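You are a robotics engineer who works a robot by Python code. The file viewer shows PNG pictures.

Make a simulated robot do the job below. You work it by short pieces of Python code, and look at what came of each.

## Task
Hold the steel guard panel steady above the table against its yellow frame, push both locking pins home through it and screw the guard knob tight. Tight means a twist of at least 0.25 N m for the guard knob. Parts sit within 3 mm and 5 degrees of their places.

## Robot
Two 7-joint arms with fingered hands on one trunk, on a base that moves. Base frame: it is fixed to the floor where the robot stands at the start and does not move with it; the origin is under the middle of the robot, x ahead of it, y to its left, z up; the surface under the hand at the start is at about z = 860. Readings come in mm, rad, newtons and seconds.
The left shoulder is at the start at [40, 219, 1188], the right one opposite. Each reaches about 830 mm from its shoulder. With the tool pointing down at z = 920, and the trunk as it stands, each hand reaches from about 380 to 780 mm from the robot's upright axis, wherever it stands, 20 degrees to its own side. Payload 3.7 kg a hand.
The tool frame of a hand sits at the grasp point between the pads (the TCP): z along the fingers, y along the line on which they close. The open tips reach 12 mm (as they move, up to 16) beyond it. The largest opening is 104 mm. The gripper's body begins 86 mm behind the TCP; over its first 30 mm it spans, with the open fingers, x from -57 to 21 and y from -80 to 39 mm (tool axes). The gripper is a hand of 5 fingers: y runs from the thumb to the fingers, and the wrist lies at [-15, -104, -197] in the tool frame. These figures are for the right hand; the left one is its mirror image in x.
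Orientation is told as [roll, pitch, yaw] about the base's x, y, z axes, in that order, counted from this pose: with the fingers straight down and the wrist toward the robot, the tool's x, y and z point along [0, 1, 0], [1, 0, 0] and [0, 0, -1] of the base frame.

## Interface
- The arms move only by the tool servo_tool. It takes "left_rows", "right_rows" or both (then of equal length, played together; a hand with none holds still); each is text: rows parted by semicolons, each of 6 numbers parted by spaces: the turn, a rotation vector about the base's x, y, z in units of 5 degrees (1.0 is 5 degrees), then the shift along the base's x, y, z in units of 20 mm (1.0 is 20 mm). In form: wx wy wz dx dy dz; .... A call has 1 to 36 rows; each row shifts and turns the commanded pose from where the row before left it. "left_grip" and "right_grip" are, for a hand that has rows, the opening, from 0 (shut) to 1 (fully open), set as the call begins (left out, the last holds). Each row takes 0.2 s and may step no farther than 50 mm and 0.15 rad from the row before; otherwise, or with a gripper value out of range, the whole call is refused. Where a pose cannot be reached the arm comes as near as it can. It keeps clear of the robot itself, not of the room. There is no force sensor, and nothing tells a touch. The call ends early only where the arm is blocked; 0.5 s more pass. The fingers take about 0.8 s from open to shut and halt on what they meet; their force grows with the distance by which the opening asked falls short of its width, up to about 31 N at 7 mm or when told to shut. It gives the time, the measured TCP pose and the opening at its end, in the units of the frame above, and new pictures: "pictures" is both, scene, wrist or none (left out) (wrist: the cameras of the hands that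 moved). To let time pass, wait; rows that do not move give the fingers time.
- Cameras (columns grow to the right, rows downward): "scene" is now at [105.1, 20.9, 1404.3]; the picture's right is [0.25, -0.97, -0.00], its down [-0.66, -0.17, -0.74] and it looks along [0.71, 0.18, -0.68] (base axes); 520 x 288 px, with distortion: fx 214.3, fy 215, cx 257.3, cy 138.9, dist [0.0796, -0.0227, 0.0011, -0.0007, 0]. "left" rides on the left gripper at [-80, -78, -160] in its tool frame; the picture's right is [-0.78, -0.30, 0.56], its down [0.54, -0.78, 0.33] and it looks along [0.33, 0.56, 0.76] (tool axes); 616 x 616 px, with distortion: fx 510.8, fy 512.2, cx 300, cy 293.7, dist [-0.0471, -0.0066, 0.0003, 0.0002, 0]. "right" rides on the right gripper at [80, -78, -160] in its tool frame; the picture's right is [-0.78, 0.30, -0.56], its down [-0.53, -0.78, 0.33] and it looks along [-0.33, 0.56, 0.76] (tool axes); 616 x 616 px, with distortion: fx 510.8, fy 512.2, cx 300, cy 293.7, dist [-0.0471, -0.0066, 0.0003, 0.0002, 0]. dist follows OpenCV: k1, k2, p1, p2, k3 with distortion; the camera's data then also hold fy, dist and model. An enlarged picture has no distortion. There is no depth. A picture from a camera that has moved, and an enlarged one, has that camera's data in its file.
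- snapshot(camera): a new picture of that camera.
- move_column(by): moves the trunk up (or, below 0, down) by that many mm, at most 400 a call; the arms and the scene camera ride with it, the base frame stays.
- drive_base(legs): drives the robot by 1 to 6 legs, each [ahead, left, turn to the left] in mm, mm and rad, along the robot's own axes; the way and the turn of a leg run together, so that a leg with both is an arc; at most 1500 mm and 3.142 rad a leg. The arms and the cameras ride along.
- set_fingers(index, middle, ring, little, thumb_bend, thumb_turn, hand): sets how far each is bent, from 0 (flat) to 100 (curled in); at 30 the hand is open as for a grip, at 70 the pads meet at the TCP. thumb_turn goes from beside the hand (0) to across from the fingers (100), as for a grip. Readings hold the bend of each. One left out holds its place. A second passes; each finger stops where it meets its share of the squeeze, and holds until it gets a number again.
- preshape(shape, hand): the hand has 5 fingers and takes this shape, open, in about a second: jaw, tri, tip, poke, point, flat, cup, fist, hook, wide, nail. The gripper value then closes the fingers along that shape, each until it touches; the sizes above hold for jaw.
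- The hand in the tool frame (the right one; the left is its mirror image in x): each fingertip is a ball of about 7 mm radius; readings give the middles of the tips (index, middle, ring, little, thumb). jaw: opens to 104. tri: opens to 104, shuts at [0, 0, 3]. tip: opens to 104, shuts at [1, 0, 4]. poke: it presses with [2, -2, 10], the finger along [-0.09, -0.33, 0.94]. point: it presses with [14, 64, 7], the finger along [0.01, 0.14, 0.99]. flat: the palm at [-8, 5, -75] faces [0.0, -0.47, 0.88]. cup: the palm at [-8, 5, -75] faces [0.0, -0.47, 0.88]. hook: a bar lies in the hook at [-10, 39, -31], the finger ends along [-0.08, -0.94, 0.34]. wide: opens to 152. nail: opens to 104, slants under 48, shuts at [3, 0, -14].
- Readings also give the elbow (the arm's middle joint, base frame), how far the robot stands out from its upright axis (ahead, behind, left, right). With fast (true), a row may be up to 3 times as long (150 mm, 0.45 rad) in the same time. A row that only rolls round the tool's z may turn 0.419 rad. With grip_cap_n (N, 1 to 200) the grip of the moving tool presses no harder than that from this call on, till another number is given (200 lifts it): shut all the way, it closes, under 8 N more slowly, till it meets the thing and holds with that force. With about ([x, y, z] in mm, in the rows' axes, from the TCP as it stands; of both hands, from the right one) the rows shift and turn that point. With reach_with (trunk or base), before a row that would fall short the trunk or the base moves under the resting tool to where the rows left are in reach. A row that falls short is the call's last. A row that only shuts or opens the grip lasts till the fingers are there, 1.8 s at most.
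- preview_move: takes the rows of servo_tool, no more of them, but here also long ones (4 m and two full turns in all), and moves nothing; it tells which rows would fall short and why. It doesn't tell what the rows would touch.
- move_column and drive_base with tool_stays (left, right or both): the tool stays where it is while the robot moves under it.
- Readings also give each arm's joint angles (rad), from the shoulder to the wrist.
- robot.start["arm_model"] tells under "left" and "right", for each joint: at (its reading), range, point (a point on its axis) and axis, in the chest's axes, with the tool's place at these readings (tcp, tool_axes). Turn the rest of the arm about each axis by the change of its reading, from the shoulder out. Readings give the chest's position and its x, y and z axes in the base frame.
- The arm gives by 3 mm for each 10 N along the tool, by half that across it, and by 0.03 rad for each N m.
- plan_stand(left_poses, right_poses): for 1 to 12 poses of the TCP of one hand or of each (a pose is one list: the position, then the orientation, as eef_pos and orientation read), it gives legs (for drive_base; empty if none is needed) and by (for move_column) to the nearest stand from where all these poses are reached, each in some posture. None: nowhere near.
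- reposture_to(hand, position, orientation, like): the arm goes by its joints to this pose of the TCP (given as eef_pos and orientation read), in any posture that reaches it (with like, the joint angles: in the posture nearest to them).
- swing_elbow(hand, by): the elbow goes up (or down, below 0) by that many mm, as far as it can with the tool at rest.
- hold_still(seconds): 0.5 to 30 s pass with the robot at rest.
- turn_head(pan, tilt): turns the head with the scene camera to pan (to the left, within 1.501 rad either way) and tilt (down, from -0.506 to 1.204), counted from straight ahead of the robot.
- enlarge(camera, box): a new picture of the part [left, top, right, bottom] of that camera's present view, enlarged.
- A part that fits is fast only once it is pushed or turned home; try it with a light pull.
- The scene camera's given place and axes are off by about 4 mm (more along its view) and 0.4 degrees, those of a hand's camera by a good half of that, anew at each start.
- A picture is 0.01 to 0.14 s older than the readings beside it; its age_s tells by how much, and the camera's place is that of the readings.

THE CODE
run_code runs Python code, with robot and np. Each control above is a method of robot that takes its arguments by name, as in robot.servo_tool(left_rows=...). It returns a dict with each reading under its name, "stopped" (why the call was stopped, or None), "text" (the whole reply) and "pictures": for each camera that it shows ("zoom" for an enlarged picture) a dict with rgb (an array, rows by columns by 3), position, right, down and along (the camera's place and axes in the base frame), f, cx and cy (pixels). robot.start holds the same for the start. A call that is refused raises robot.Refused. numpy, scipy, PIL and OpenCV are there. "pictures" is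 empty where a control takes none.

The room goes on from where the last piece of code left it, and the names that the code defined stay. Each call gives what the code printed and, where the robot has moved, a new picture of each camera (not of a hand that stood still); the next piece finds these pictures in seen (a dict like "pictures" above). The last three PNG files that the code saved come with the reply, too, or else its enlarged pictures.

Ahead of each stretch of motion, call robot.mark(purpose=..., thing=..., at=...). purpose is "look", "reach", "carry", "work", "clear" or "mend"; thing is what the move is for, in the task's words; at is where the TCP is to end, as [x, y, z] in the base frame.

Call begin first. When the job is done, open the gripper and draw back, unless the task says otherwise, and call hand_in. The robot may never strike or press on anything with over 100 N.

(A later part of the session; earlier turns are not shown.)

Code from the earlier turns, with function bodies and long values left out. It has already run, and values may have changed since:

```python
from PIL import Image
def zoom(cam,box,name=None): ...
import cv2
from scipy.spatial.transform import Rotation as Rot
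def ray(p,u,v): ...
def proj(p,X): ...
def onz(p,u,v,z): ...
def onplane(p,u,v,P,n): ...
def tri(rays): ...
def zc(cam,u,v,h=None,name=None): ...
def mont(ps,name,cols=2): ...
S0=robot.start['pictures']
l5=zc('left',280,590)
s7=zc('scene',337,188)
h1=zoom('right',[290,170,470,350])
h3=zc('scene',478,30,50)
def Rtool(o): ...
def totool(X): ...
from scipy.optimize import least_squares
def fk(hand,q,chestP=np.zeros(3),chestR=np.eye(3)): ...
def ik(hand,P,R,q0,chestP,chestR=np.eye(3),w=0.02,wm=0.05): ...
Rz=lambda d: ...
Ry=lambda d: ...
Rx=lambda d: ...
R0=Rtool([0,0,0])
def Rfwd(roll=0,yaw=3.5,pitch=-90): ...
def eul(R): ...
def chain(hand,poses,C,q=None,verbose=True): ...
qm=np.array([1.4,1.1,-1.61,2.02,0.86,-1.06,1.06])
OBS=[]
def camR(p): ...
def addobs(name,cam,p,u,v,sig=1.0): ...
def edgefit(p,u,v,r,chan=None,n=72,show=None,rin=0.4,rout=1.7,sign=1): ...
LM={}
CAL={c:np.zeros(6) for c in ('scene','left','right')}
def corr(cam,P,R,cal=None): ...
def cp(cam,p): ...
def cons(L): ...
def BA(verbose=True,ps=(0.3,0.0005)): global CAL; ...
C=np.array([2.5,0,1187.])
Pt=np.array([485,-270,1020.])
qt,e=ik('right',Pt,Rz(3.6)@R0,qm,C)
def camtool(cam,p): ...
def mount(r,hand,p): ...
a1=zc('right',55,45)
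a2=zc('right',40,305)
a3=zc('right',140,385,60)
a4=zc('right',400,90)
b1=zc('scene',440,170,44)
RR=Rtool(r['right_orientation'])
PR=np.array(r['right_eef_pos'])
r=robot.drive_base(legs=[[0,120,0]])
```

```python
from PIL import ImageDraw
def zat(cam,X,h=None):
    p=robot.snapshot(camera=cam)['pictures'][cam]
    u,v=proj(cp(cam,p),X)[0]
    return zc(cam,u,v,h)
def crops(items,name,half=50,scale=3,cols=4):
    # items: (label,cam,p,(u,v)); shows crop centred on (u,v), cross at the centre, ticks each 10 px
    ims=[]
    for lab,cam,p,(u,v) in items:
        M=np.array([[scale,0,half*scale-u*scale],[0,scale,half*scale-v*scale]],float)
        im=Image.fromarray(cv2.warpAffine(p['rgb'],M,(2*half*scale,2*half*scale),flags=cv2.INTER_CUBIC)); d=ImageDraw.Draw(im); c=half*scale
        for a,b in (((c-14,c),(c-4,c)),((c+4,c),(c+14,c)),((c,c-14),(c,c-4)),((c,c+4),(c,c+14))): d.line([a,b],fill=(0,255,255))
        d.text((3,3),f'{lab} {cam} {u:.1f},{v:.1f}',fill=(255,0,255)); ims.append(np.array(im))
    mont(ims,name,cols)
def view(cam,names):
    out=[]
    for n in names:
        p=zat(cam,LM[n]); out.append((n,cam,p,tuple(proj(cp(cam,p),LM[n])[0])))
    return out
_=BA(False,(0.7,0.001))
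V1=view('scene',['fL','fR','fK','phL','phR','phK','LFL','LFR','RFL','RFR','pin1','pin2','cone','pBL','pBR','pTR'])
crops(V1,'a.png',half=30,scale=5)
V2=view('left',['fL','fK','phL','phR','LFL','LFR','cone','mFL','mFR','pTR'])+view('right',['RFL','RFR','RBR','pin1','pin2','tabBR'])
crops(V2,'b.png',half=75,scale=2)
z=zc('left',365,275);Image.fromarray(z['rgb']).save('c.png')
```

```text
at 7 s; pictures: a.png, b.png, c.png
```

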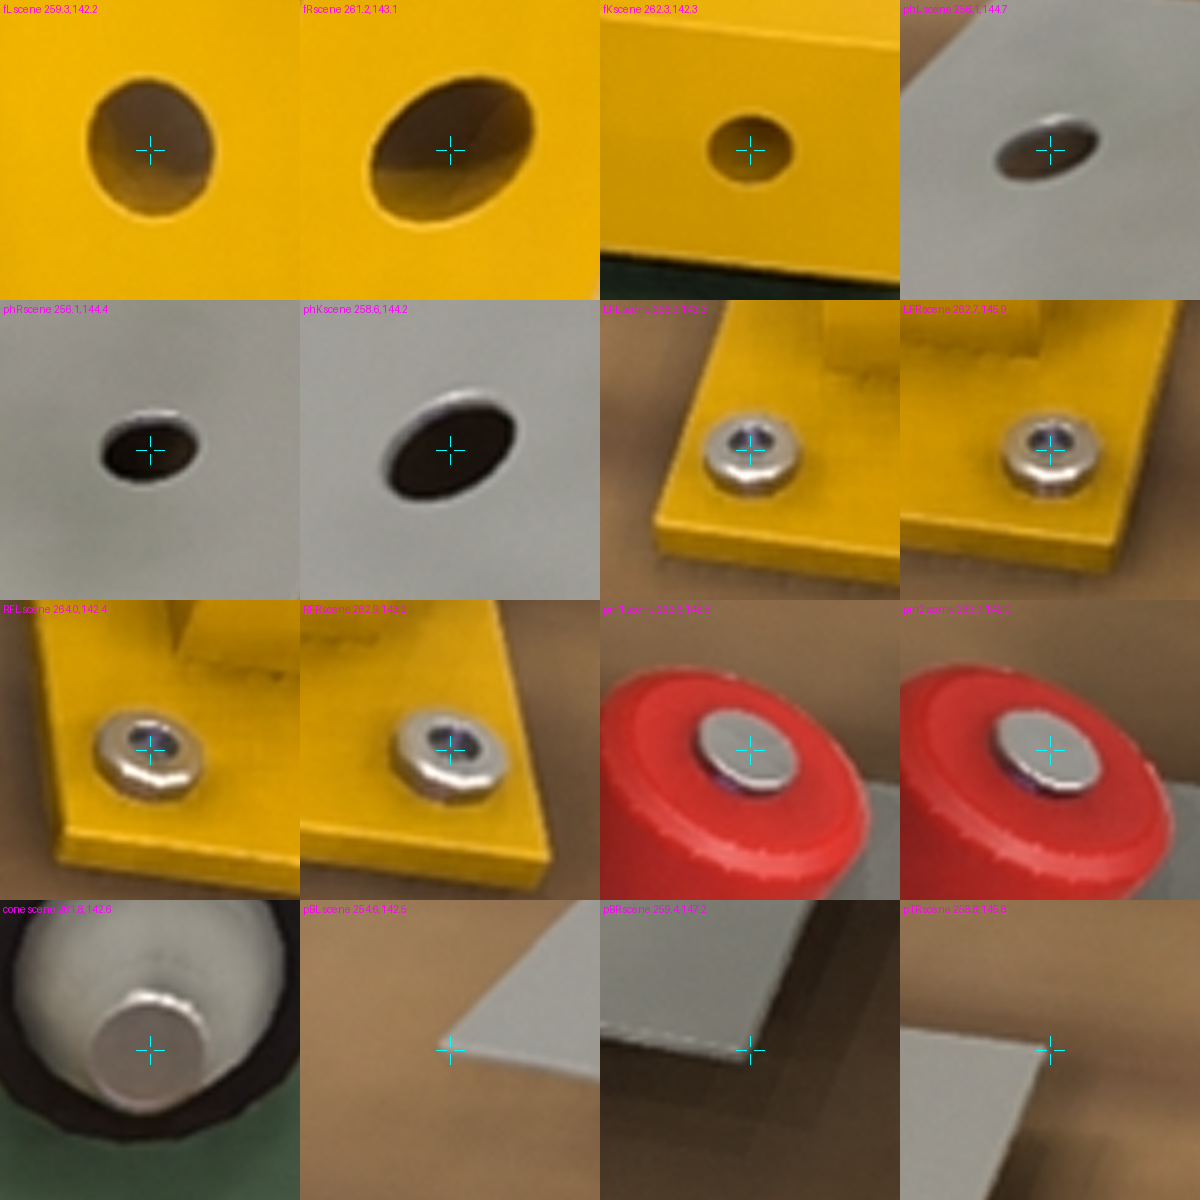

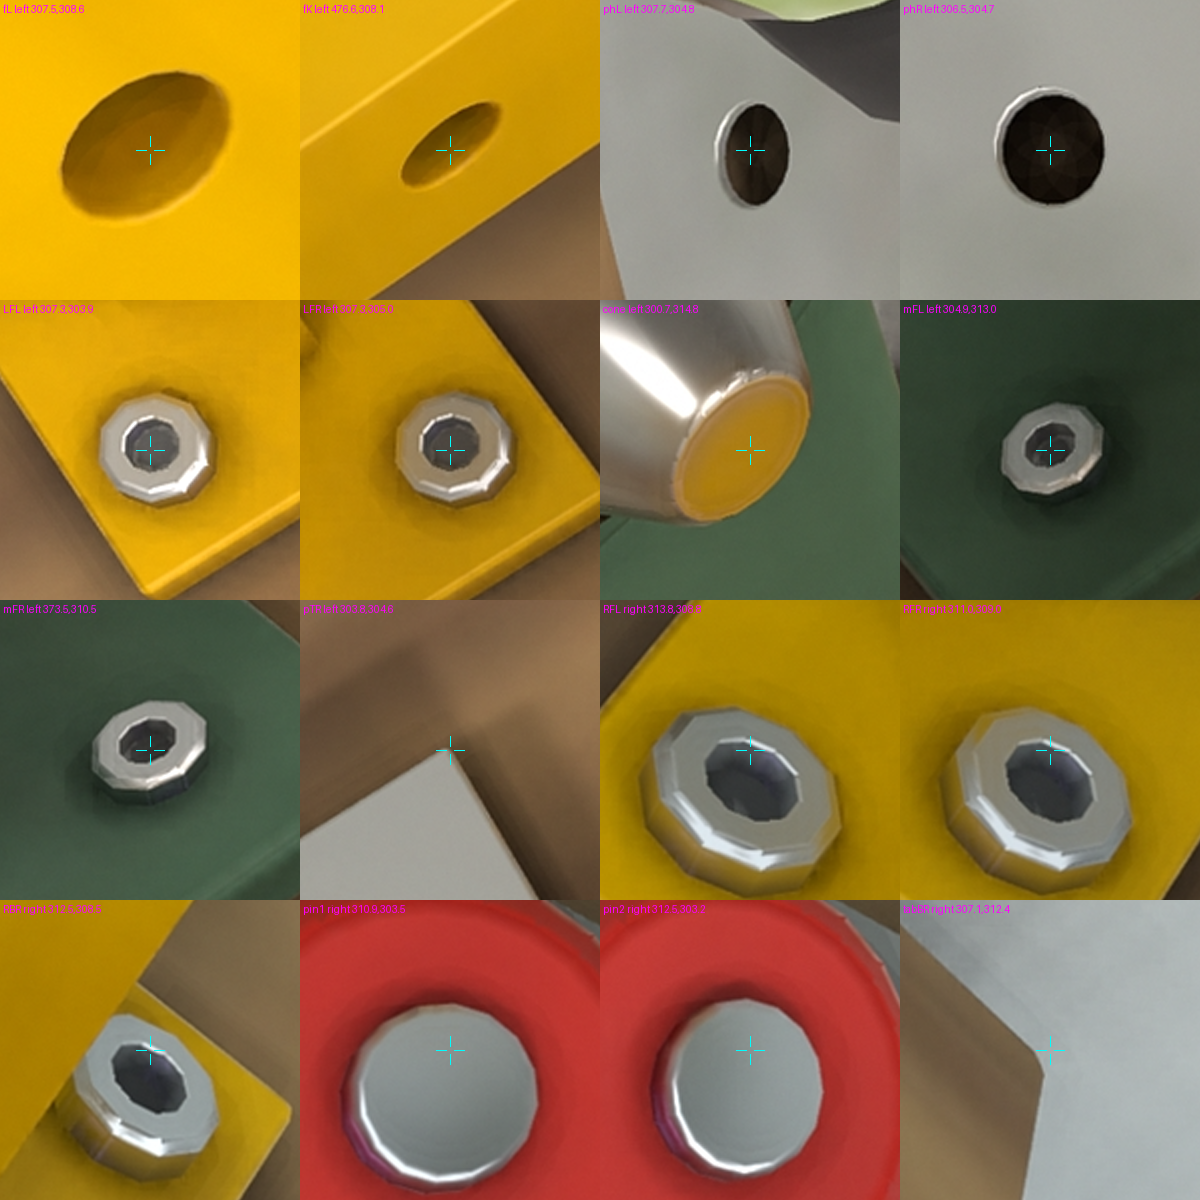

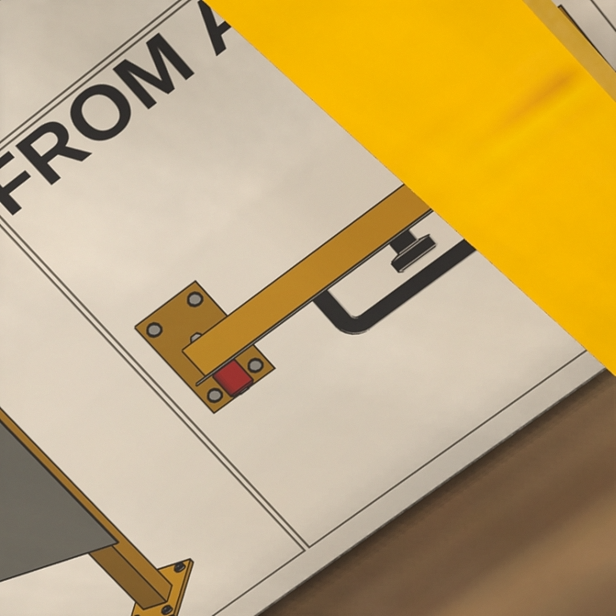

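```python
def addcrops(V,pts,half,scale,sig,cols=4):
    for k,(it,pt) in enumerate(zip(V,pts)):
        if pt is None: continue
        n,cam,p,(u,v)=it; c=half*scale
        du=(pt[0]-(k%cols)*2*c-c)/scale; dv=(pt[1]-(k//cols)*2*c-c)/scale
        addobs(n,cam,p,u+du,v+dv,sig)
addcrops(V1,[(151,147.5),(452,149),(751,149.5),(1046,148),(149,448),(448,446),(750,441),(1050,441),(153,742),(454,743),(749,747),(1048,747),(148,1057),(439,1043),(746,1056),(1048,1046)],30,5,0.6)
addcrops(V2,[(147,146),(451,145),(752,152),(1050,146),(150,444),(450,443),(741,448),(1049,444),(148,741),(446,746),(753,779),(1050,779),(149,1077),(449,1088),(747,1086),None],75,2,1.5)
FV={it[0]:it for it in V1}
for n,r_ in (('fL',13),('fR',15),('fK',8)):
    it=FV[n]; print(n,it[3],edgefit(it[2],*it[3],r_))
_=BA(True,(0.7,0.001))
hs=zc('scene',154,158,36); hl=zc('left',350,560,70)
mont([hs,hl],'a.png')
```

```text
fL (np.float64(259.31188945642856), np.float64(142.19624705764193)) (array([259.32, 141.73]), (24.8, 27.7, 158), 70)
fR (np.float64(261.22392472704314), np.float64(143.14787559730667)) (array([261.54, 142.97]), (25.0, 35.8, 55), 69)
fK (np.float64(262.26332023666373), np.float64(142.3083919998999)) (array([262.25, 142.14]), (13.2, 16.8, 90), 71)
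cost 30.295759866836903
scene [-0.2   3.5  -3.99] [0.06 0.04 0.12]
left [ 1.59 -3.39 -2.53] [ 0.04  0.06 -0.07]
right [-2.61 -1.71 -2.27] [-0.04  0.01 -0.07]
LBR [710.67 280.89 870.62] [2.08 1.65 2.35]
LFL [632.88 316.08 870.63] [1.96 1.61 2.33]
LFR [635.24 276.19 870.62] [1.94 1.56 2.35]
RBL [729.02 -17.83 870.55] [2.05 1.55 2.35]
RBR [731.51 -57.43 870.69] [2.07 1.55 2.34]
RFL [653.65 -22.37 870.62] [1.94 1.47 2.34]
RFR [656.14 -62.14 870.67] [1.94 1.5  2.33]
cone [ 762.33  133.98 1109.65] [2.12 1.52 2.01]
fK [ 662.5   128.02 1010.81] [1.87 1.43 2.08]
fL [ 652.16  297.08 1229.96] [1.92 1.57 1.77]
fR [ 672.99  -41.1  1229.95] [1.87 1.45 1.77]
hBR [ 516.21 -255.52  900.06] [1.84 1.72 2.41]
hFR [ 476.52 -258.05  900.04] [1.79 1.72 2.41]
knob0 [ 493.5  -221.72  924.63] [1.91 1.71 2.93]
labBL [521.02 643.73 883.04] [2.13 2.27 2.37]
labTL [560.81 646.35 882.96] [2.16 2.29 2.37]
mFL [807.9  206.88 875.84] [2.36 1.64 2.62]
mFR [816.15  67.35 875.84] [2.36 1.59 2.62]
pBL [314.96 750.03 882.91] [2.18 2.58 2.37]
pBR [338.54 362.47 882.95] [1.81 1.61 2.37]
pTL [592.71 767.44 882.95] [2.33 2.63 2.37]
pTR [616.34 379.66 883.04] [1.99 1.7  2.35]
phK [356.51 558.69 883.02] [1.99 2.01 2.35]
phL [564.86 741.13 882.97] [2.23 2.45 2.34]
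phR [585.45 402.86 882.94] [1.95 1.73 2.35]
pin1 [ 486.98 -102.66  928.58] [1.72 1.44 2.17]
pin2 [ 490.52 -162.23  928.59] [1.73 1.51 2.16]
tabBR [1007.85 -328.66  859.94] [3.74 2.34 3.08]
tabFR [ 486.26 -278.78  865.72] [1.84 1.8  2.59]
at 7 s; pictures: a.png
```

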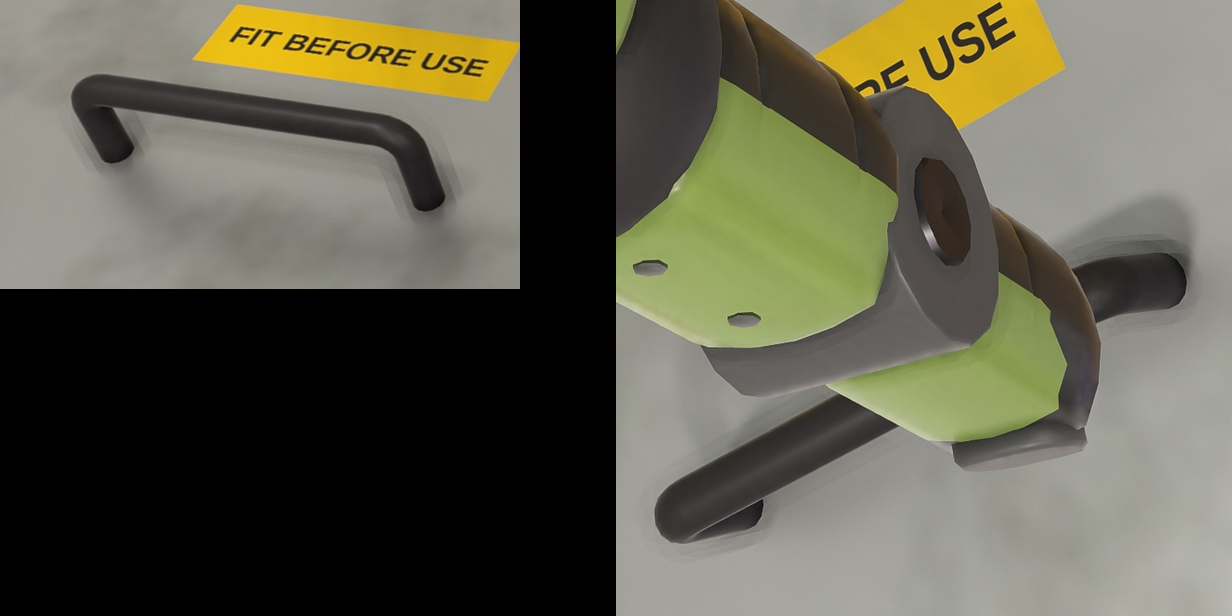

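```python
def unit(v): v=np.array(v,float); return v/np.linalg.norm(v)
def planeof(p,a,b):
    o,d1=ray(p,*a);_,d2=ray(p,*b); return o,unit(np.cross(d1,d2))
def profile(p,a,b,n=200):
    from scipy.ndimage import map_coordinates
    t=np.linspace(0,1,n); pts=np.outer(1-t,a)+np.outer(t,b)
    s=map_coordinates(p['rgb'].astype(float).mean(2),[pts[:,1],pts[:,0]],order=1)
    th=(s[:10].mean()+s[-10:].mean())/4+s.min()/2; k=np.where(s<th)[0]
    return pts[k[0]],pts[k[-1]]
hs_=cp('scene',hs);hl_=cp('left',hl);l5_=cp('left',l5)
e1=profile(hs,(170,65),(165,130));e2=profile(hs,(340,100),(335,160));print(e1,e2)
e3=profile(hl,(150,410),(185,480));print(e3)
ey=unit(LM['phL']-LM['phR']); ex=np.cross(ey,[0,0,1]); print(np.degrees(np.arctan2(ex[1],ex[0])))
o1,n1=planeof(hs_,np.mean(e1,0),np.mean(e2,0))
o,d=ray(hl_,*np.mean(e3,0)); X=o+d*((o1-o)@n1)/(d@n1); print('bar pt',X)
print('dia',np.linalg.norm(onplane(hl_,*e3[0],X,d)-onplane(hl_,*e3[1],X,d)))
A=onz(hs_,118,151,883);B=onz(hs_,429,200,883);print(A,B,(A+B)/2,np.linalg.norm(A-B))
PC=(LM['pTL']+LM['pTR']+LM['pBL']+LM['pBR'])/4; print('centre',PC)
HM=(LM['phL']+LM['phR'])/2
for n in ('pTL','pTR','pBL','pBR','phK','phL'): print(n,(LM[n]-HM)@ex,(LM[n]-HM)@ey)
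print('bar',(X-HM)@ex,X[2]-883,((A+B)/2-HM)@ex,((A+B)/2-HM)@ey)
```

```text
(array([168.59,  83.29]), array([166.21, 114.32])) (array([339.35, 107.84]), array([336.71, 139.5 ]))
(array([158.97, 427.94]), array([183.42, 476.83]))
3.483609104879019
bar pt [463.69 594.11 925.5 ]
dia 13.223995473875
[461.87 639.9  883.  ] [470.15 490.26 883.  ] [466.01 565.08 883.  ] 149.8675250423835
centre [465.64 564.9  882.96]
pTL 29.40517748625626 194.02272577243522
pTR 29.4222253917469 -194.47791922776344
pBL -248.89388968055087 193.52052971856386
pBR -248.9041294466095 -194.7571905363096
phK -219.04678207168428 0.0048004068586704396
phL 5.5350663514606576e-14 169.44783780546305
bar -109.91541986094735 42.49626210601332 -109.36193434495485 -0.26682568683046193
at 7 s; pictures: none, as the robot has not moved
```

```python
CMD={'left':[np.array([480.5,323.3,1332.6]),Rtool([0,0.003,0.003])],'right':[np.array([485.0,-148.9,1020.]),Rz(np.degrees(0.062))@R0]}
LAST=r
def plan(hand,wps,vmax=36,wmax=0.13,n=None,ease=True):
    # smooth path through waypoints (P,R); returns list of poses
    from scipy.interpolate import PchipInterpolator
    from scipy.spatial.transform import Slerp
    Ps=[CMD[hand][0]]+[np.array(w[0],float) for w in wps]; Rs=[CMD[hand][1]]
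    for w in wps: Rs.append(Rs[-1] if w[1] is None else w[1])
    T=[0]
    for i in range(len(wps)):
        T.append(T[-1]+max(np.linalg.norm(Ps[i+1]-Ps[i])/vmax,Rot.from_matrix(Rs[i+1]@Rs[i].T).magnitude()/wmax,1e-3))
    fp=PchipInterpolator(T,np.array(Ps)); fr=Slerp(T,Rot.from_matrix(np.array(Rs)))
    N=n or int(np.ceil(T[-1]))+(2 if ease and T[-1]>2.5 else 0); N=max(N,1)
    w=np.ones(N)
    if ease and N>=5: w[0]=w[-1]=0.3; w[1]=w[-2]=0.72
    ts=np.minimum(np.cumsum(w)/w.sum()*T[-1],T[-1])
    return [(fp(t),fr(t).as_matrix()) for t in ts]
def torows(hand,poses):
    P,R=CMD[hand]; rows=[]
    for p,r_ in poses:
        rows.append(np.r_[np.degrees(Rot.from_matrix(r_@R.T).as_rotvec())/5,(p-P)/20]); P,R=p,r_
    return '; '.join(' '.join(f'{x:.5f}' for x in row) for row in rows)
def go(left=None,right=None,preview=False,**kw):
    global LAST
    hs={h:list(p) for h,p in (('left',left),('right',right)) if p is not None}
    N=max(len(p) for p in hs.values())
    for h in hs: hs[h]+= [hs[h][-1]]*(N-len(hs[h]))
    a={h+'_rows':torows(h,p) for h,p in hs.items()}
    if preview:
        t=robot.preview_move(**a)['text']; print(N,'rows;',t); return
    r=robot.servo_tool(**a,**kw); LAST=r
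    for h in hs: CMD[h]=[np.array(hs[h][-1][0]),np.array(hs[h][-1][1])]
    rep(r,hs); return r
def rep(r,hs=('left','right')):
    print('clock',r['clock'],'stopped',r['stopped'])
    if r['stopped']: print(r['text'][:600])
    for h in hs:
        P=np.array(r[h+'_eef_pos']);R=Rtool(r[h+'_orientation'])
        print(h,P,'err',P-CMD[h][0],np.degrees(Rot.from_matrix(R@CMD[h][1].T).as_rotvec()),'open',r[h+'_opening'],'bend',r[h+'_bend'])
        print('   q',r[h+'_joint angles'],'elbow',r[h+'_elbow']);print('   tips',r[h+'_fingertips'])
    print('chest',r['chest position'])
def hold(hand,n=1): return [(CMD[hand][0].copy(),CMD[hand][1].copy())]*n
Rp=Rz(3.5)@R0
BAR=np.array([465.5,565,925.5]); G=BAR+ey*6+[0,0,-3]
pl=plan('left',[([470,500,1130],Rz(2.5)@R0),(G+[0,0,42],Rp)])
go(left=pl,preview=True)
robot.mark(purpose='reach',thing='guard panel handle',at=G.tolist())
r=go(left=pl,left_grip=0.55)
```

```text
15 rows; every row is in reach
left fingertips at the last pose, as now bent (base frame): [[523.0, 568.0, 963.0], [523.0, 585.0, 962.0], [523.0, 602.0, 966.0], [519.0, 617.0, 985.0], [405.0, 567.0, 963.0]]
clock 10.8 stopped None
left [465.2 573.7 965.4] err [0.06 2.71 0.9 ] [-0.01  0.11 -0.06] open 57.9 bend [48.0, 48.0, 48.0, 48.0, 48.0, 99.0]
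   q [1.422, 1.52, -1.497, 1.843, 1.255, -0.913, 0.49] elbow [77.1, 656.8, 1183.9]
   tips [[-6.6, 36.0, 3.9], [10.3, 36.1, 3.8], [27.5, 35.3, -0.6], [42.6, 38.2, -11.1], [-0.1, -37.4, 3.3]]
chest [2.6, 120.8, 1188.0]
at 11 s; pictures: scene, left
```

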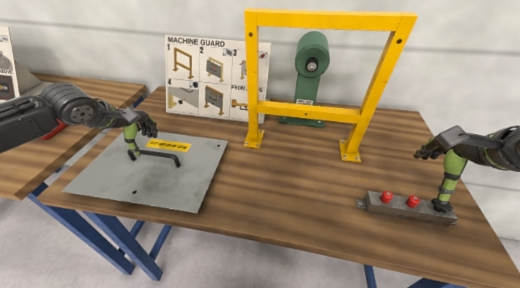

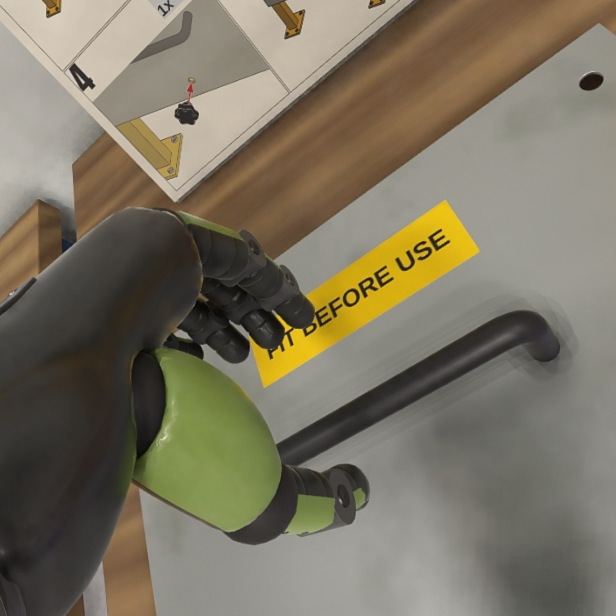

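```python
V3=view('left',['phR','pTR','labBL'])
crops(V3,'b.png',half=100,scale=1)
def overlay(p,pts,name=None,lines=(),col=(0,255,255),up=1):
    im=Image.fromarray(p['rgb']).resize((p['rgb'].shape[1]*up,p['rgb'].shape[0]*up),Image.BICUBIC);d=ImageDraw.Draw(im)
    for X in pts:
        u,v=(proj(p,X)[0]+0.5)*up-0.5; d.line([(u-4,v),(u+4,v)],fill=col); d.line([(u,v-4),(u,v+4)],fill=col)
    for L in lines:
        d.line([tuple((q+0.5)*up-0.5) for q in proj(p,L)],fill=col)
    if name: im.save(name)
    return np.array(im)
def tips(r,h):
    R=Rtool(r[h+'_orientation']);P=np.array(r[h+'_eef_pos']); return [P+R@np.array(t) for t in r[h+'_fingertips']]
z=cp('left',zoom('left',[240,240,580,580])); zs=cp('scene',zc('scene',150,145,44))
L=[np.array([BAR+ey*s for s in (-75,75)])]
mont([overlay(z,tips(r,'left')+[BAR],lines=L),overlay(zs,tips(r,'left')+[BAR],lines=L,up=2)],'a.png')
```

```text
at 11 s; pictures: b.png
```

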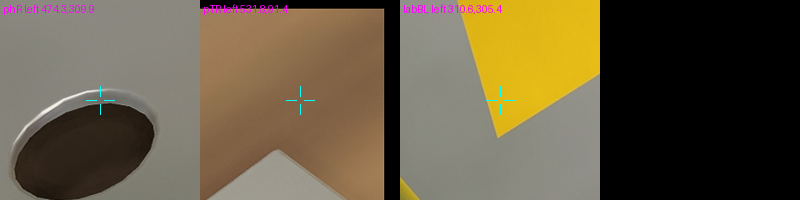

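View /workdir/runs/start0/a.png

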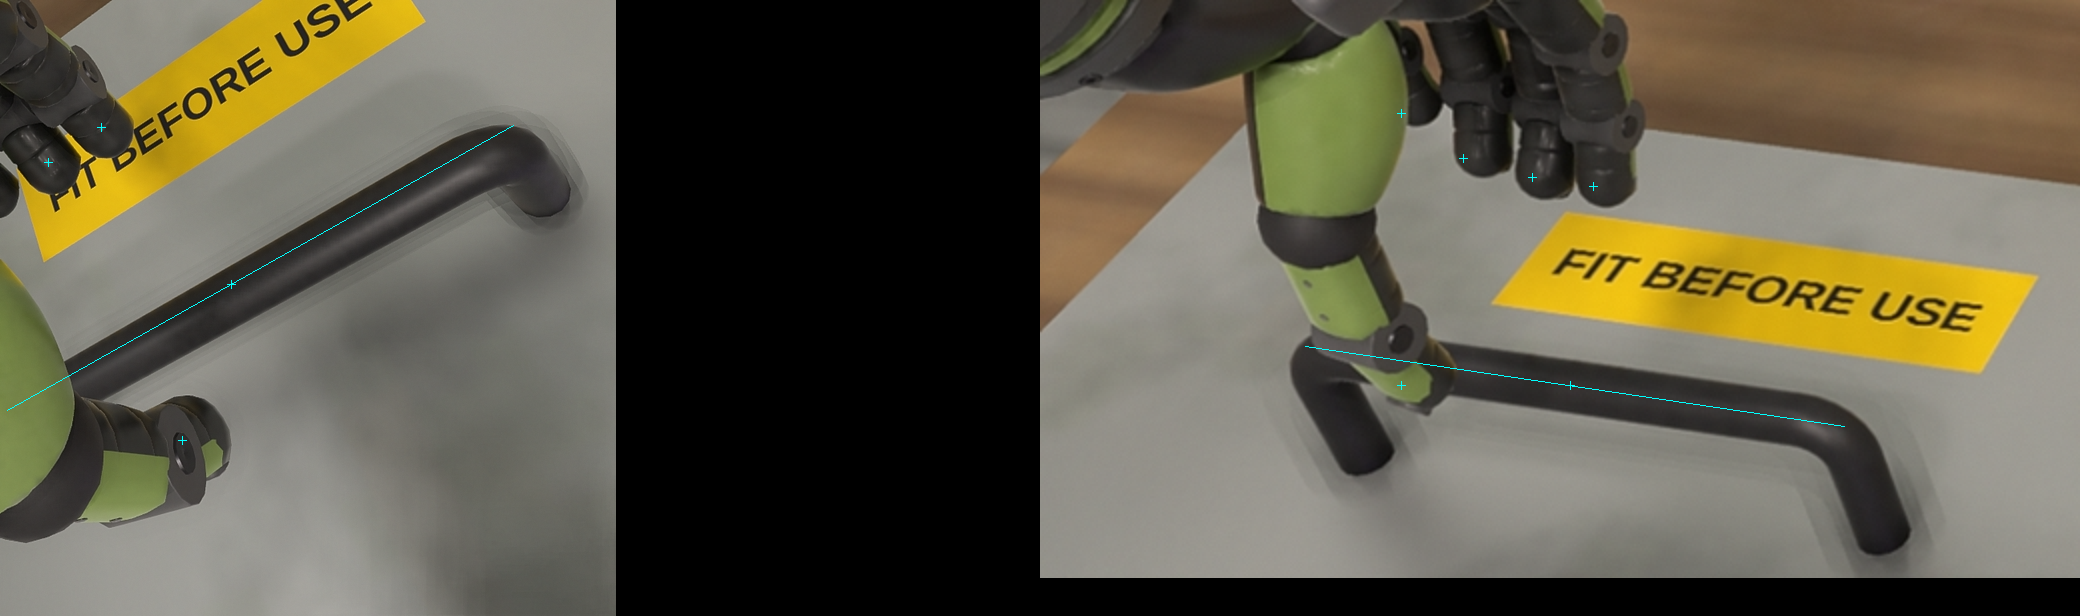

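```python
addcrops(V3,[(84,146),(277,150),(498,137)],100,1,2.5)
KNOWN=[]
def addknown(cam,p,u,v,X,sig=1.2):
    o,d=ray(p,u,v); Rc=camR(p); c=Rc.T@d
    KNOWN.append(dict(cam=cam,P=np.array(p['position'],float),R=Rc,xy=c[:2]/c[2],X=np.array(X),sig=sig/np.linalg.norm(X-o)))
zs0=zc('scene',150,145,44); z0=zoom('left',[240,240,580,580])
T=tips(r,'left')
addknown('scene',zs0,283.3,88.8,T[0],2);addknown('scene',zs0,252.3,84.8,T[1],2)
addknown('left',z0,103,128,T[0],1.7);addknown('left',z0,50,165,T[1],1.7)
T0=tips(robot.start,'right')
addknown('scene',h3,133,125,T0[0],2);addknown('scene',h3,187,130,T0[1],2);addknown('scene',h3,298,247,T0[4],2)
addknown('right',h1,105,332,T0[0],2);addknown('right',h1,200,402,T0[1],1.7);addknown('right',h1,312,455,T0[2],1.7)
addknown('scene',b1,133,57,PR+RR@np.array([5.4,58.5,3.4]),2);addknown('scene',b1,178,63,PR+RR@np.array([-11.4,59.4,3.9]),2)
def BA(verbose=True,ps=(0.8,0.001),show=None):
    global CAL
    names=sorted({o['name'] for o in OBS})
    for n in names:
        if n not in LM:
            rs=[(o['P'],o['R']@np.r_[o['xy'],1]/np.linalg.norm(np.r_[o['xy'],1])) for o in OBS if o['name']==n]
            if len(rs)>1: LM[n]=tri(rs)[0]
            else:
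                o,d=rs[0]; z=1228 if n[0]=='f' else 885; LM[n]=o+d*(z-o[2])/d[2]
    cams=['scene','left','right']; AO=OBS+KNOWN
    key=lambda o:(o['cam'],)+tuple(o['P'].round(1))
    views=sorted({key(o) for o in AO}); vi=[views.index(key(o)) for o in AO]
    nl=len(names)
    def un(x): return {c:x[6*i:6*i+6]*[1,1,1,.002,.002,.002] for i,c in enumerate(cams)},{n:x[18+3*i:21+3*i] for i,n in enumerate(names)},x[18+3*nl:].reshape(-1,6)
    def f(x):
        cal,L,V=un(x); r=[]
        dv=[(cal[v[0]][:3]+V[k,:3]*ps[0],Rot.from_rotvec(cal[v[0]][3:]+V[k,3:]*ps[1]).as_matrix()) for k,v in enumerate(views)]
        for o,k in zip(AO,vi):
            X=o['X'] if 'X' in o else L[o['name']]
            c=dv[k][1].T@(o['R'].T@(X-o['P'])-dv[k][0]); r.extend((c[:2]/c[2]-o['xy'])/o['sig'])
        for c in cams:
            s=1 if c=='scene' else 0.6
            r.extend(cal[c]/(s*np.array([2.6,2.6,4,.0045,.0045,.0045])))
        return np.r_[r,V.ravel(),cons(L)]
    x0=np.r_[np.concatenate([CAL[c]/[1,1,1,.002,.002,.002] for c in cams]),np.concatenate([LM[n] for n in names]),np.zeros(6*len(views))]
    s=least_squares(f,x0,loss='soft_l1',f_scale=2); cal,L,V=un(s.x); CAL=cal; LM.update(L)
    cov=np.linalg.pinv(s.jac.T@s.jac); sd=np.sqrt(np.diag(cov))
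    if verbose:
        print('cost',s.cost)
        for c in cams: print(c,CAL[c][:3],np.degrees(CAL[c][3:]))
        for i,n in enumerate(names):
            if show is None or n in show: print(n,L[n],sd[18+3*i:21+3*i])
        for i,o in enumerate(AO):
            if np.abs(s.fun[2*i:2*i+2]).max()>2: print('  res',o.get('name'),o['cam'],s.fun[2*i:2*i+2])
        for v,w in zip(views,V): print('  view',v[0],np.array(v[1:]),w)
    return dict(zip(views,V))
_=BA(show=['fL','fR','fK','phL','phR','phK','pin1','pin2','knob0','hFR','tabBR'])
ey=unit(LM['phL']-LM['phR']); ex=np.cross(ey,[0,0,1]);HM=(LM['phL']+LM['phR'])/2
e4=profile(z0,(290,200),(345,300)); z=cp('left',z0); hs_=cp('scene',hs)
o1,n1=planeof(hs_,np.mean(e1,0),np.mean(e2,0)); o,d=ray(z,*np.mean(e4,0)); X=o+d*((o1-o)@n1)/(d@n1); print('bar pt',X,(X-HM)@ex,X[2]-HM[2])
print(onplane(z,*np.mean(e4,0),HM-109.6*ex,ex), 'dia',np.linalg.norm(onplane(z,*e4[0],X,d)-onplane(z,*e4[1],X,d)),HM-109.6*ex)
```

```text
cost 34.57562345633416
scene [-0.55  4.54 -6.38] [ 0.02 -0.04  0.05]
left [ 0.81 -3.05 -3.62] [-0.02  0.04 -0.13]
right [-2.46 -1.31 -2.45] [-0.04 -0.01 -0.15]
fK [ 662.65  129.14 1009.41] [1.16 0.6  1.06]
fL [ 651.97  298.98 1229.68] [1.19 0.71 0.78]
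fR [ 673.5   -40.79 1229.68] [1.19 0.61 0.77]
hFR [ 476.28 -259.12  898.36] [1.14 0.94 1.51]
knob0 [ 493.3  -222.58  923.08] [1.32 1.   2.28]
phK [354.25 561.41 881.02] [1.09 1.12 1.31]
phL [563.29 745.1  880.92] [1.34 1.28 1.28]
phR [584.59 405.14 880.98] [1.14 0.8  1.27]
pin1 [ 486.56 -102.95  927.05] [1.05 0.69 1.23]
pin2 [ 490.21 -162.82  927.07] [1.06 0.75 1.22]
tabBR [1010.45 -329.43  857.59] [3.23 1.53 2.34]
  view left [ 391.1  489.6 1125.5] [ 0.25 -1.24 -0.2   0.62  0.15  0.41]
  view left [ 402.9  123.6 1493.1] [ 0.43 -0.56 -0.54 -0.1  -0.01 -1.08]
  view left [ 403.9  243.6 1493.1] [-0.41  0.97  0.32 -0.56 -0.04  0.27]
  view right [ 401.5  -74.9 1179.9] [-0.45 -1.03 -0.19  0.48 -0.12  0.18]
  view right [ 401.7 -196.1 1180.8] [-0.03  0.85  1.11 -0.18 -0.31 -0.96]
  view right [ 474.3 -129.6 1439.1] [-0.17 -0.26 -1.3  -0.38  0.4   0.38]
  view scene [ 103.6  141.4 1405.2] [-0.18  0.07 -0.08 -0.05 -0.18 -0.03]
  view scene [ 104.5   20.1 1405. ] [ 0.26  0.32 -0.22 -0.22  0.28  0.14]
  view scene [ 104.5  141.4 1404.9] [-0.69 -0.11  0.12 -0.12  0.14 -0.2 ]
  view scene [ 105.1   20.9 1404.3] [ 0.52  0.13 -0.07  0.42 -0.27  0.13]
bar pt [463.64 542.38 925.75] -112.12507756890999 44.8000471452516
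[466.06 544.26 918.97] dia 13.365300628332335 [464.55 568.27 880.95]
at 11 s; pictures: 133_zoom.png, 134_zoom.png
```

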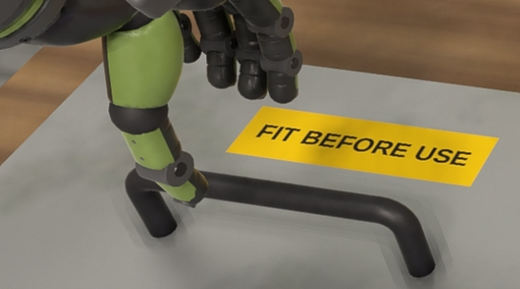

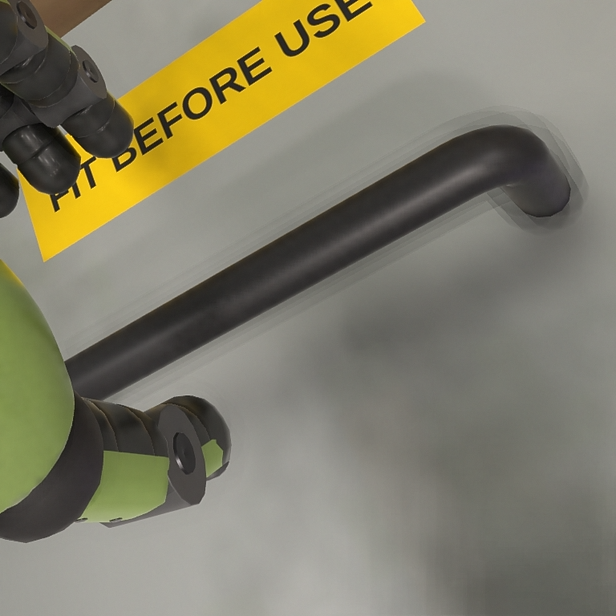

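```python
Rp=Rz(3.6)@R0
G=CMD['left'][0]+[-1.5,2,-42.3]; print(G)
r=go(left=plan('left',[(G,Rp)],vmax=14),left_grip=0.3)
z0=zoom('left',[240,280,440,480]); zs0=zc('scene',150,150,30)
z=cp('left',z0); zs=cp('scene',zs0)
BAR=np.array([464,568.3,923.5]);L=[np.array([BAR+ey*s for s in (-75,75)])]
mont([overlay(z,tips(r,'left')+[BAR],lines=L),overlay(zs,tips(r,'left')+[BAR],lines=L)],'a.png')
```

```text
[463.64 572.99 922.2 ]
clock 12.5 stopped None
left [463.2 574.2 923.9] err [-0.44  1.21  1.7 ] [-0.12  0.05 -0.1 ] open 30.0 bend [58.0, 58.0, 58.0, 58.0, 58.0, 100.0]
   q [1.339, 1.513, -1.545, 1.829, 1.183, -0.792, 0.543] elbow [80.1, 654.7, 1180.0]
   tips [[-6.0, 22.8, 3.4], [10.8, 23.2, 3.8], [27.1, 23.1, 0.2], [42.6, 25.8, -12.3], [-1.0, -23.1, 2.9]]
chest [2.6, 120.9, 1188.0]
at 12 s; pictures: scene, left, a.png
```

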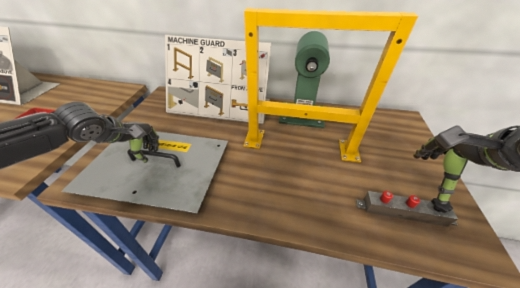

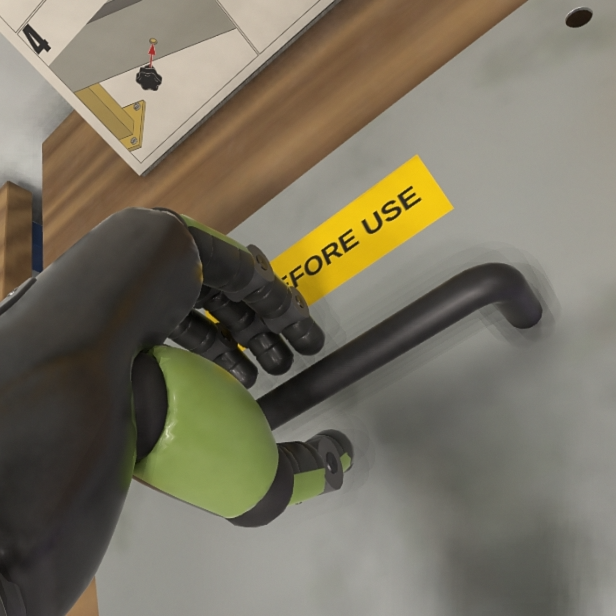

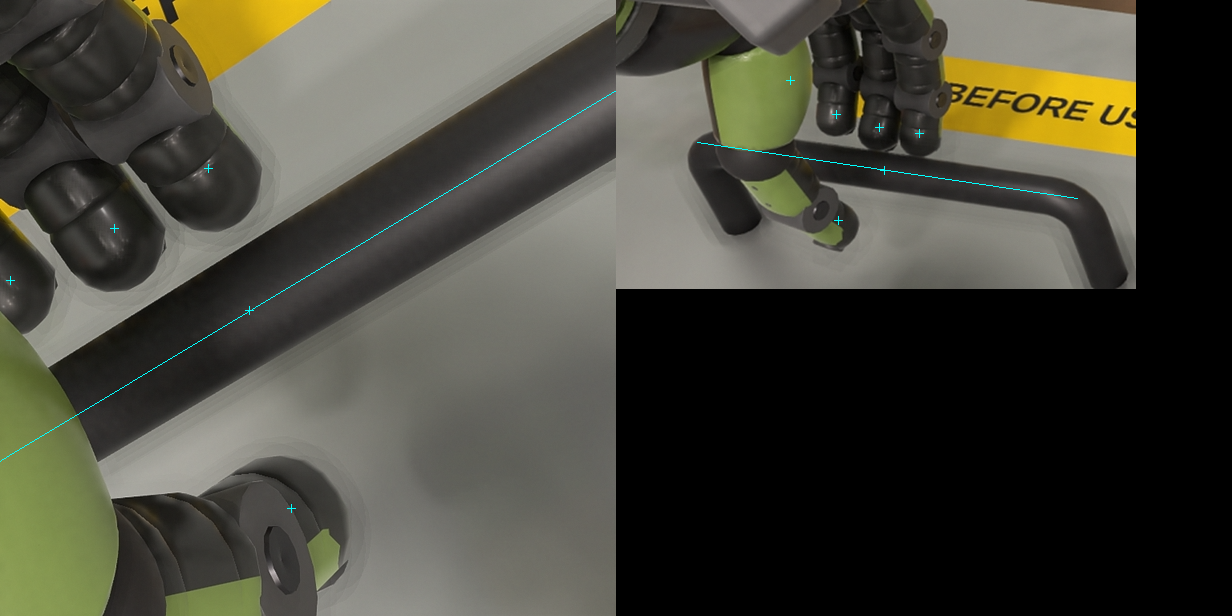

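```python
r=go(left=hold('left',1),left_grip=0)
z0=zoom('left',[240,280,440,480]); zs0=zc('scene',150,150,30)
z=cp('left',z0); zs=cp('scene',zs0)
mont([overlay(z,tips(r,'left')+[BAR],lines=L),overlay(zs,tips(r,'left')+[BAR],lines=L)],'a.png')
```

```text
clock 14.1 stopped None
left [462.8 574.5 921.8] err [-0.84  1.51 -0.4 ] [ 0.11  0.12 -0.45] open 5.8 bend [67.0, 67.0, 66.0, 71.0, 67.0, 100.0]
   q [1.335, 1.511, -1.546, 1.829, 1.182, -0.787, 0.538] elbow [77.2, 654.4, 1180.0]
   tips [[-6.5, 10.9, 3.3], [10.5, 11.0, 3.9], [27.1, 12.1, 0.8], [43.4, 7.6, -11.1], [-0.1, -10.7, 2.4]]
chest [2.0, 121.0, 1187.9]
at 14 s; pictures: scene, left, a.png
```

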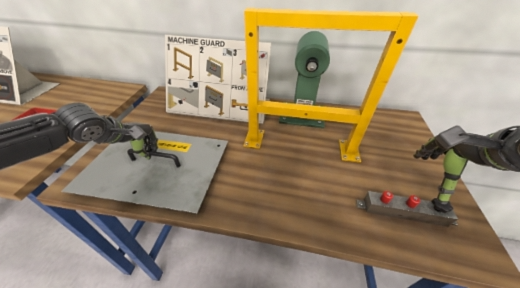

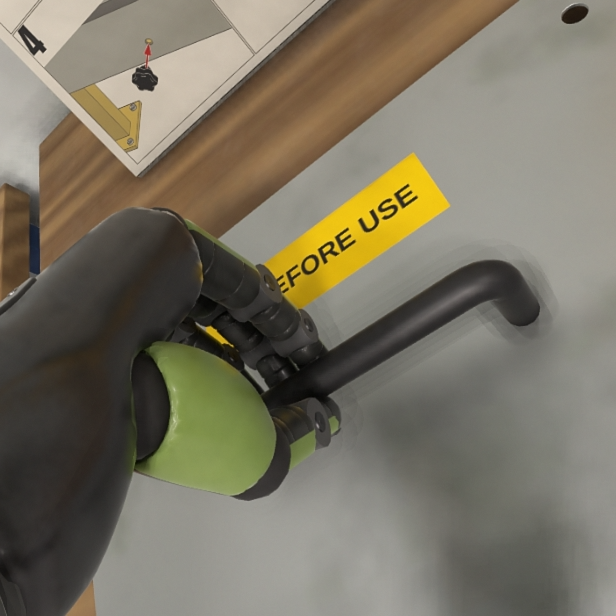

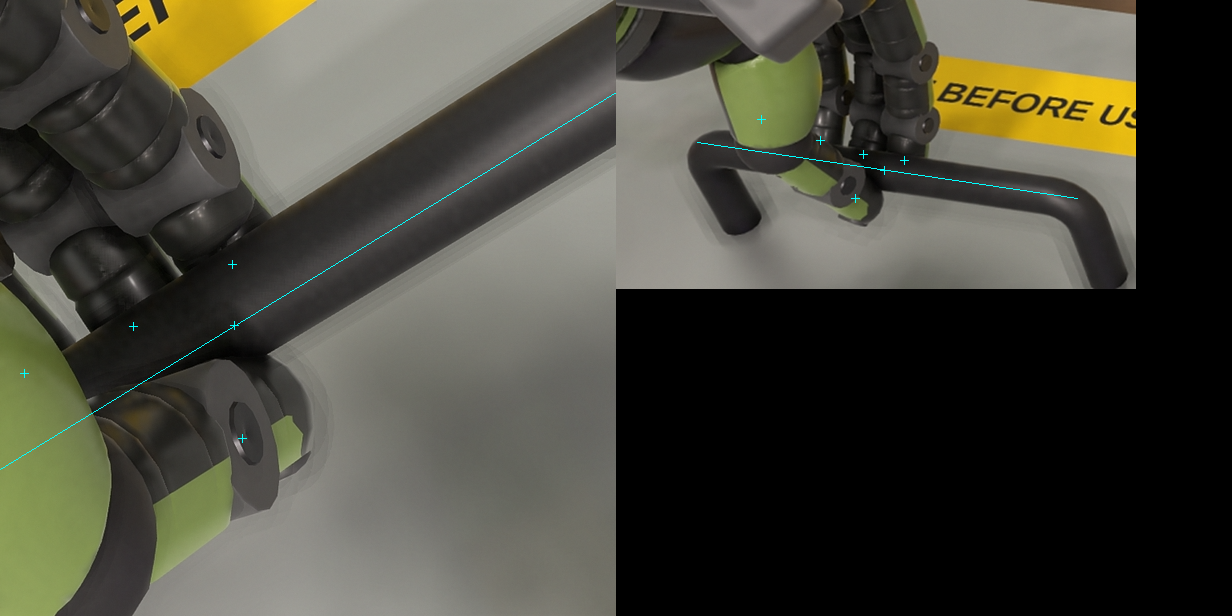

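```python
REF0=seen['left']; ref_z=zoom('left',[330,0,616,286])
robot.mark(purpose='carry',thing='guard panel',at=[622,134,1120])
r=go(left=plan('left',[(CMD['left'][0]+[0,0,70],None)],vmax=14))
```

```text
clock 16.4 stopped None
left [463.9 573.2 993.8] err [0.26 0.21 1.6 ] [ 0.04  0.29 -0.22] open 4.1 bend [65.0, 68.0, 70.0, 71.0, 68.0, 100.0]
   q [1.435, 1.532, -1.412, 1.864, 1.295, -1.004, 0.468] elbow [73.1, 655.4, 1188.3]
   tips [[-6.7, 12.2, 4.8], [9.7, 9.0, 4.2], [28.3, 8.5, -1.3], [42.0, 5.8, -14.0], [-2.5, -9.4, 2.9]]
chest [2.8, 121.9, 1188.4]
at 16 s; pictures: scene, left, 143_zoom.png
```

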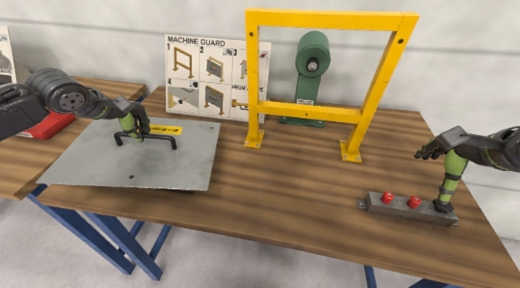

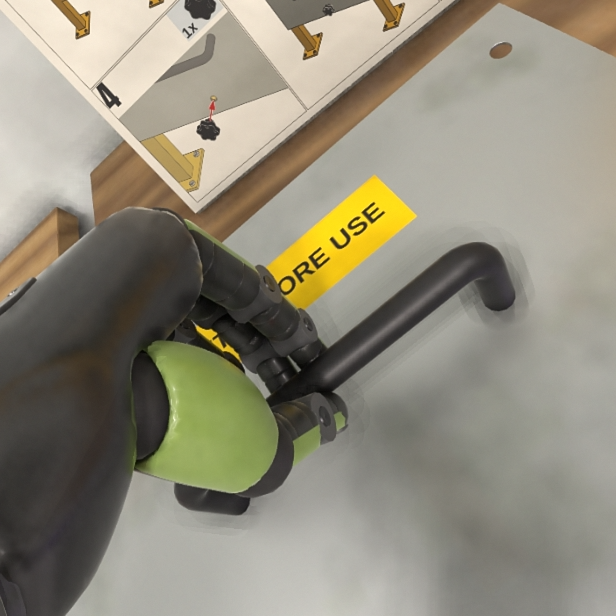

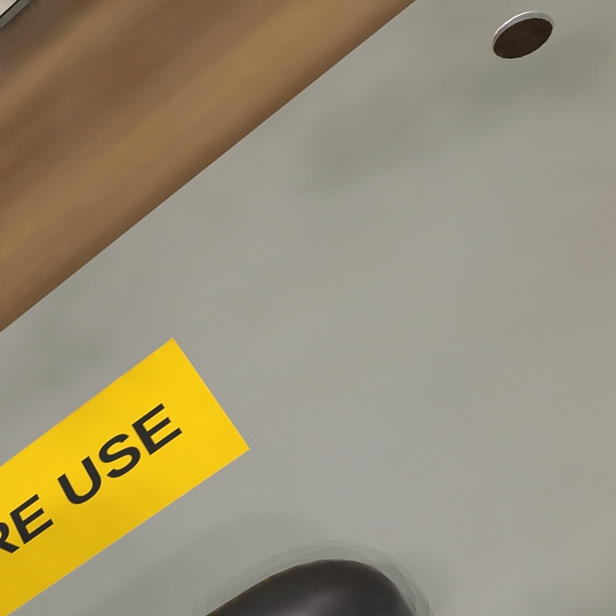

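```python
ez=np.array([0,0,1.]); RP0=np.stack([ex,ey,ez],1)
PM={n:RP0.T@(LM[n]-HM) for n in ('phL','phR','phK','pTL','pTR','pBL','pBR','labTL','labBL')}
for n in PM: PM[n][2]=0
PM['labTR']=PM['labTL']*[1,-1,1];PM['labBR']=PM['labBL']*[1,-1,1]
print(PM)
def fitpanel(obs,P0,R0_,prior=None):
    # obs: (name,p(corrected),u,v,sig)
    def f(x):
        R=Rot.from_rotvec(x[3:]).as_matrix()@R0_; r=[]
        for n,p,u,v,s in obs: r.extend((proj(p,P0+x[:3]+R@PM[n])[0]-[u,v])/s)
        return np.array(r)
    s=least_squares(f,np.zeros(6),x_scale=[1,1,1,.005,.005,.005]); return P0+s.x[:3],Rot.from_rotvec(s.x[3:]).as_matrix()@R0_,s.fun
BARP=np.array([-110.,0,43])
def inhand(P,R,r):
    Rt=Rtool(r['left_orientation']);Pt=np.array(r['left_eef_pos'])
    print('panel origin',P,'rot vs table pose (xyz deg)',Rot.from_matrix(R@RP0.T).as_euler('xyz',degrees=True))
    print('bar centre in tool',Rt.T@(P+R@BARP-Pt),'rot in tool (about bar x, y, z)',np.degrees(Rot.from_matrix(Rt.T@R@(R0.T@np.eye(3)).T).as_rotvec()))
zs0=zoom('scene',[30,105,230,205]); Image.fromarray(zs0['rgb']).resize((1040,578),Image.BICUBIC).save('a.png')
```

```text
{'phL': array([  0.  , 170.32,   0.  ]), 'phR': array([   0.  , -170.32,    0.  ]), 'phK': array([-220.11,    0.05,    0.  ]), 'pTL': array([ 29.52, 195.02,   0.  ]), 'pTR': array([  29.84, -195.21,    0.  ]), 'pBL': array([-250.1 ,  194.68,    0.  ]), 'pBR': array([-250.03, -195.68,    0.  ]), 'labTL': array([-9.85, 75.51,  0.  ]), 'labBL': array([-50.09,  75.31,   0.  ]), 'labTR': array([ -9.85, -75.51,   0.  ]), 'labBR': array([-50.09, -75.31,   0.  ])}
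at 16 s; pictures: a.png
```

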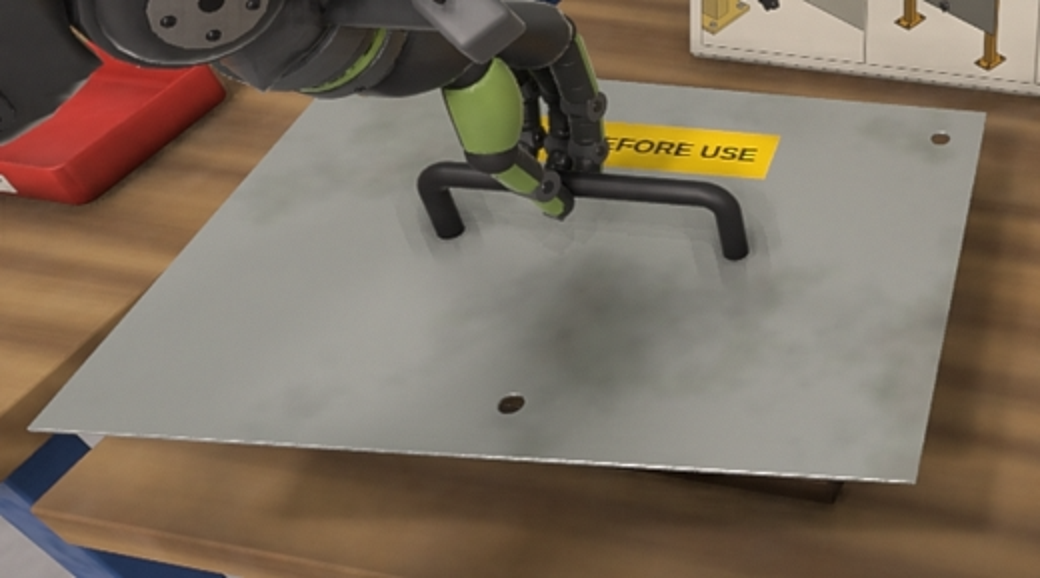

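```python
PM.update(phL=np.array([0,170.,0]),phR=np.array([0,-170.,0]),phK=np.array([-220.,0,0]),pTL=np.array([30,195.,0]),pTR=np.array([30,-195.,0]),pBL=np.array([-250,195.,0]),pBR=np.array([-250,-195.,0]),
  labTL=np.array([-10,75.,0]),labBL=np.array([-50,75.,0]),labTR=np.array([-10,-75.,0]),labBR=np.array([-50,-75.,0]))
zs=cp('scene',zs0); lw=cp('left',seen['left'])
h=lambda a:(a-0.5)/2
obs=[('pBL',zs,h(27),h(429),1),('pBR',zs,h(916),h(481),1),('pTR',zs,h(986),h(113),1),('phR',zs,h(940),h(138),1),('phK',zs,h(511),h(403),1),('labTR',zs,h(780),h(135),1),('labBR',zs,h(766),h(179),1)]
P,R,res=fitpanel(obs,HM+[0,0,70],RP0);print(res);inhand(P,R,r)
obs2=[('pTR',lw,499,3,1),('phR',lw,500.5,49.5,1),('labTR',lw,374,175,1),('labBR',lw,417,215,1)]
P,R,res=fitpanel(obs+obs2,HM+[0,0,70],RP0);print(res);inhand(P,R,r)
Rt=Rtool(r['left_orientation']);print(np.degrees(Rot.from_matrix((Rt.T@R)@(R0.T).T).as_rotvec()))
for n in ('pTL','pTR','pBL','pBR'): print(n,P+R@PM[n])
```

```text
[-0.08 -0.14 -0.05 -0.    0.15 -0.54  0.14  0.17  0.33  0.05  0.44  0.4
 -0.93  0.08]
panel origin [571.55 598.29 951.49] rot vs table pose (xyz deg) [ 6.55  0.45 11.2 ]
bar centre in tool [-7.82  2.1  -0.51] rot in tool (about bar x, y, z) [  0.41   6.45 -11.38]
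[ 0.19 -0.74  0.21 -0.09  0.17 -1.74  0.15 -0.94  0.66 -0.39  0.39 -0.83
 -0.94 -0.97 -0.06 -0.48  0.11  1.19  0.68 -0.26  0.72  1.65]
panel origin [572.11 598.27 953.26] rot vs table pose (xyz deg) [ 6.75 -0.   11.18]
bar centre in tool [-8.03  2.33 -1.37] rot in tool (about bar x, y, z) [ -0.03   6.66 -11.39]
[ -0.03   6.66 -11.39]
pTL [551.68 793.15 976.31]
pTR [650.56 418.66 930.65]
pBL [280.9  721.9  974.24]
pBR [379.78 347.42 928.58]
at 16 s; pictures: none, as the robot has not moved
```

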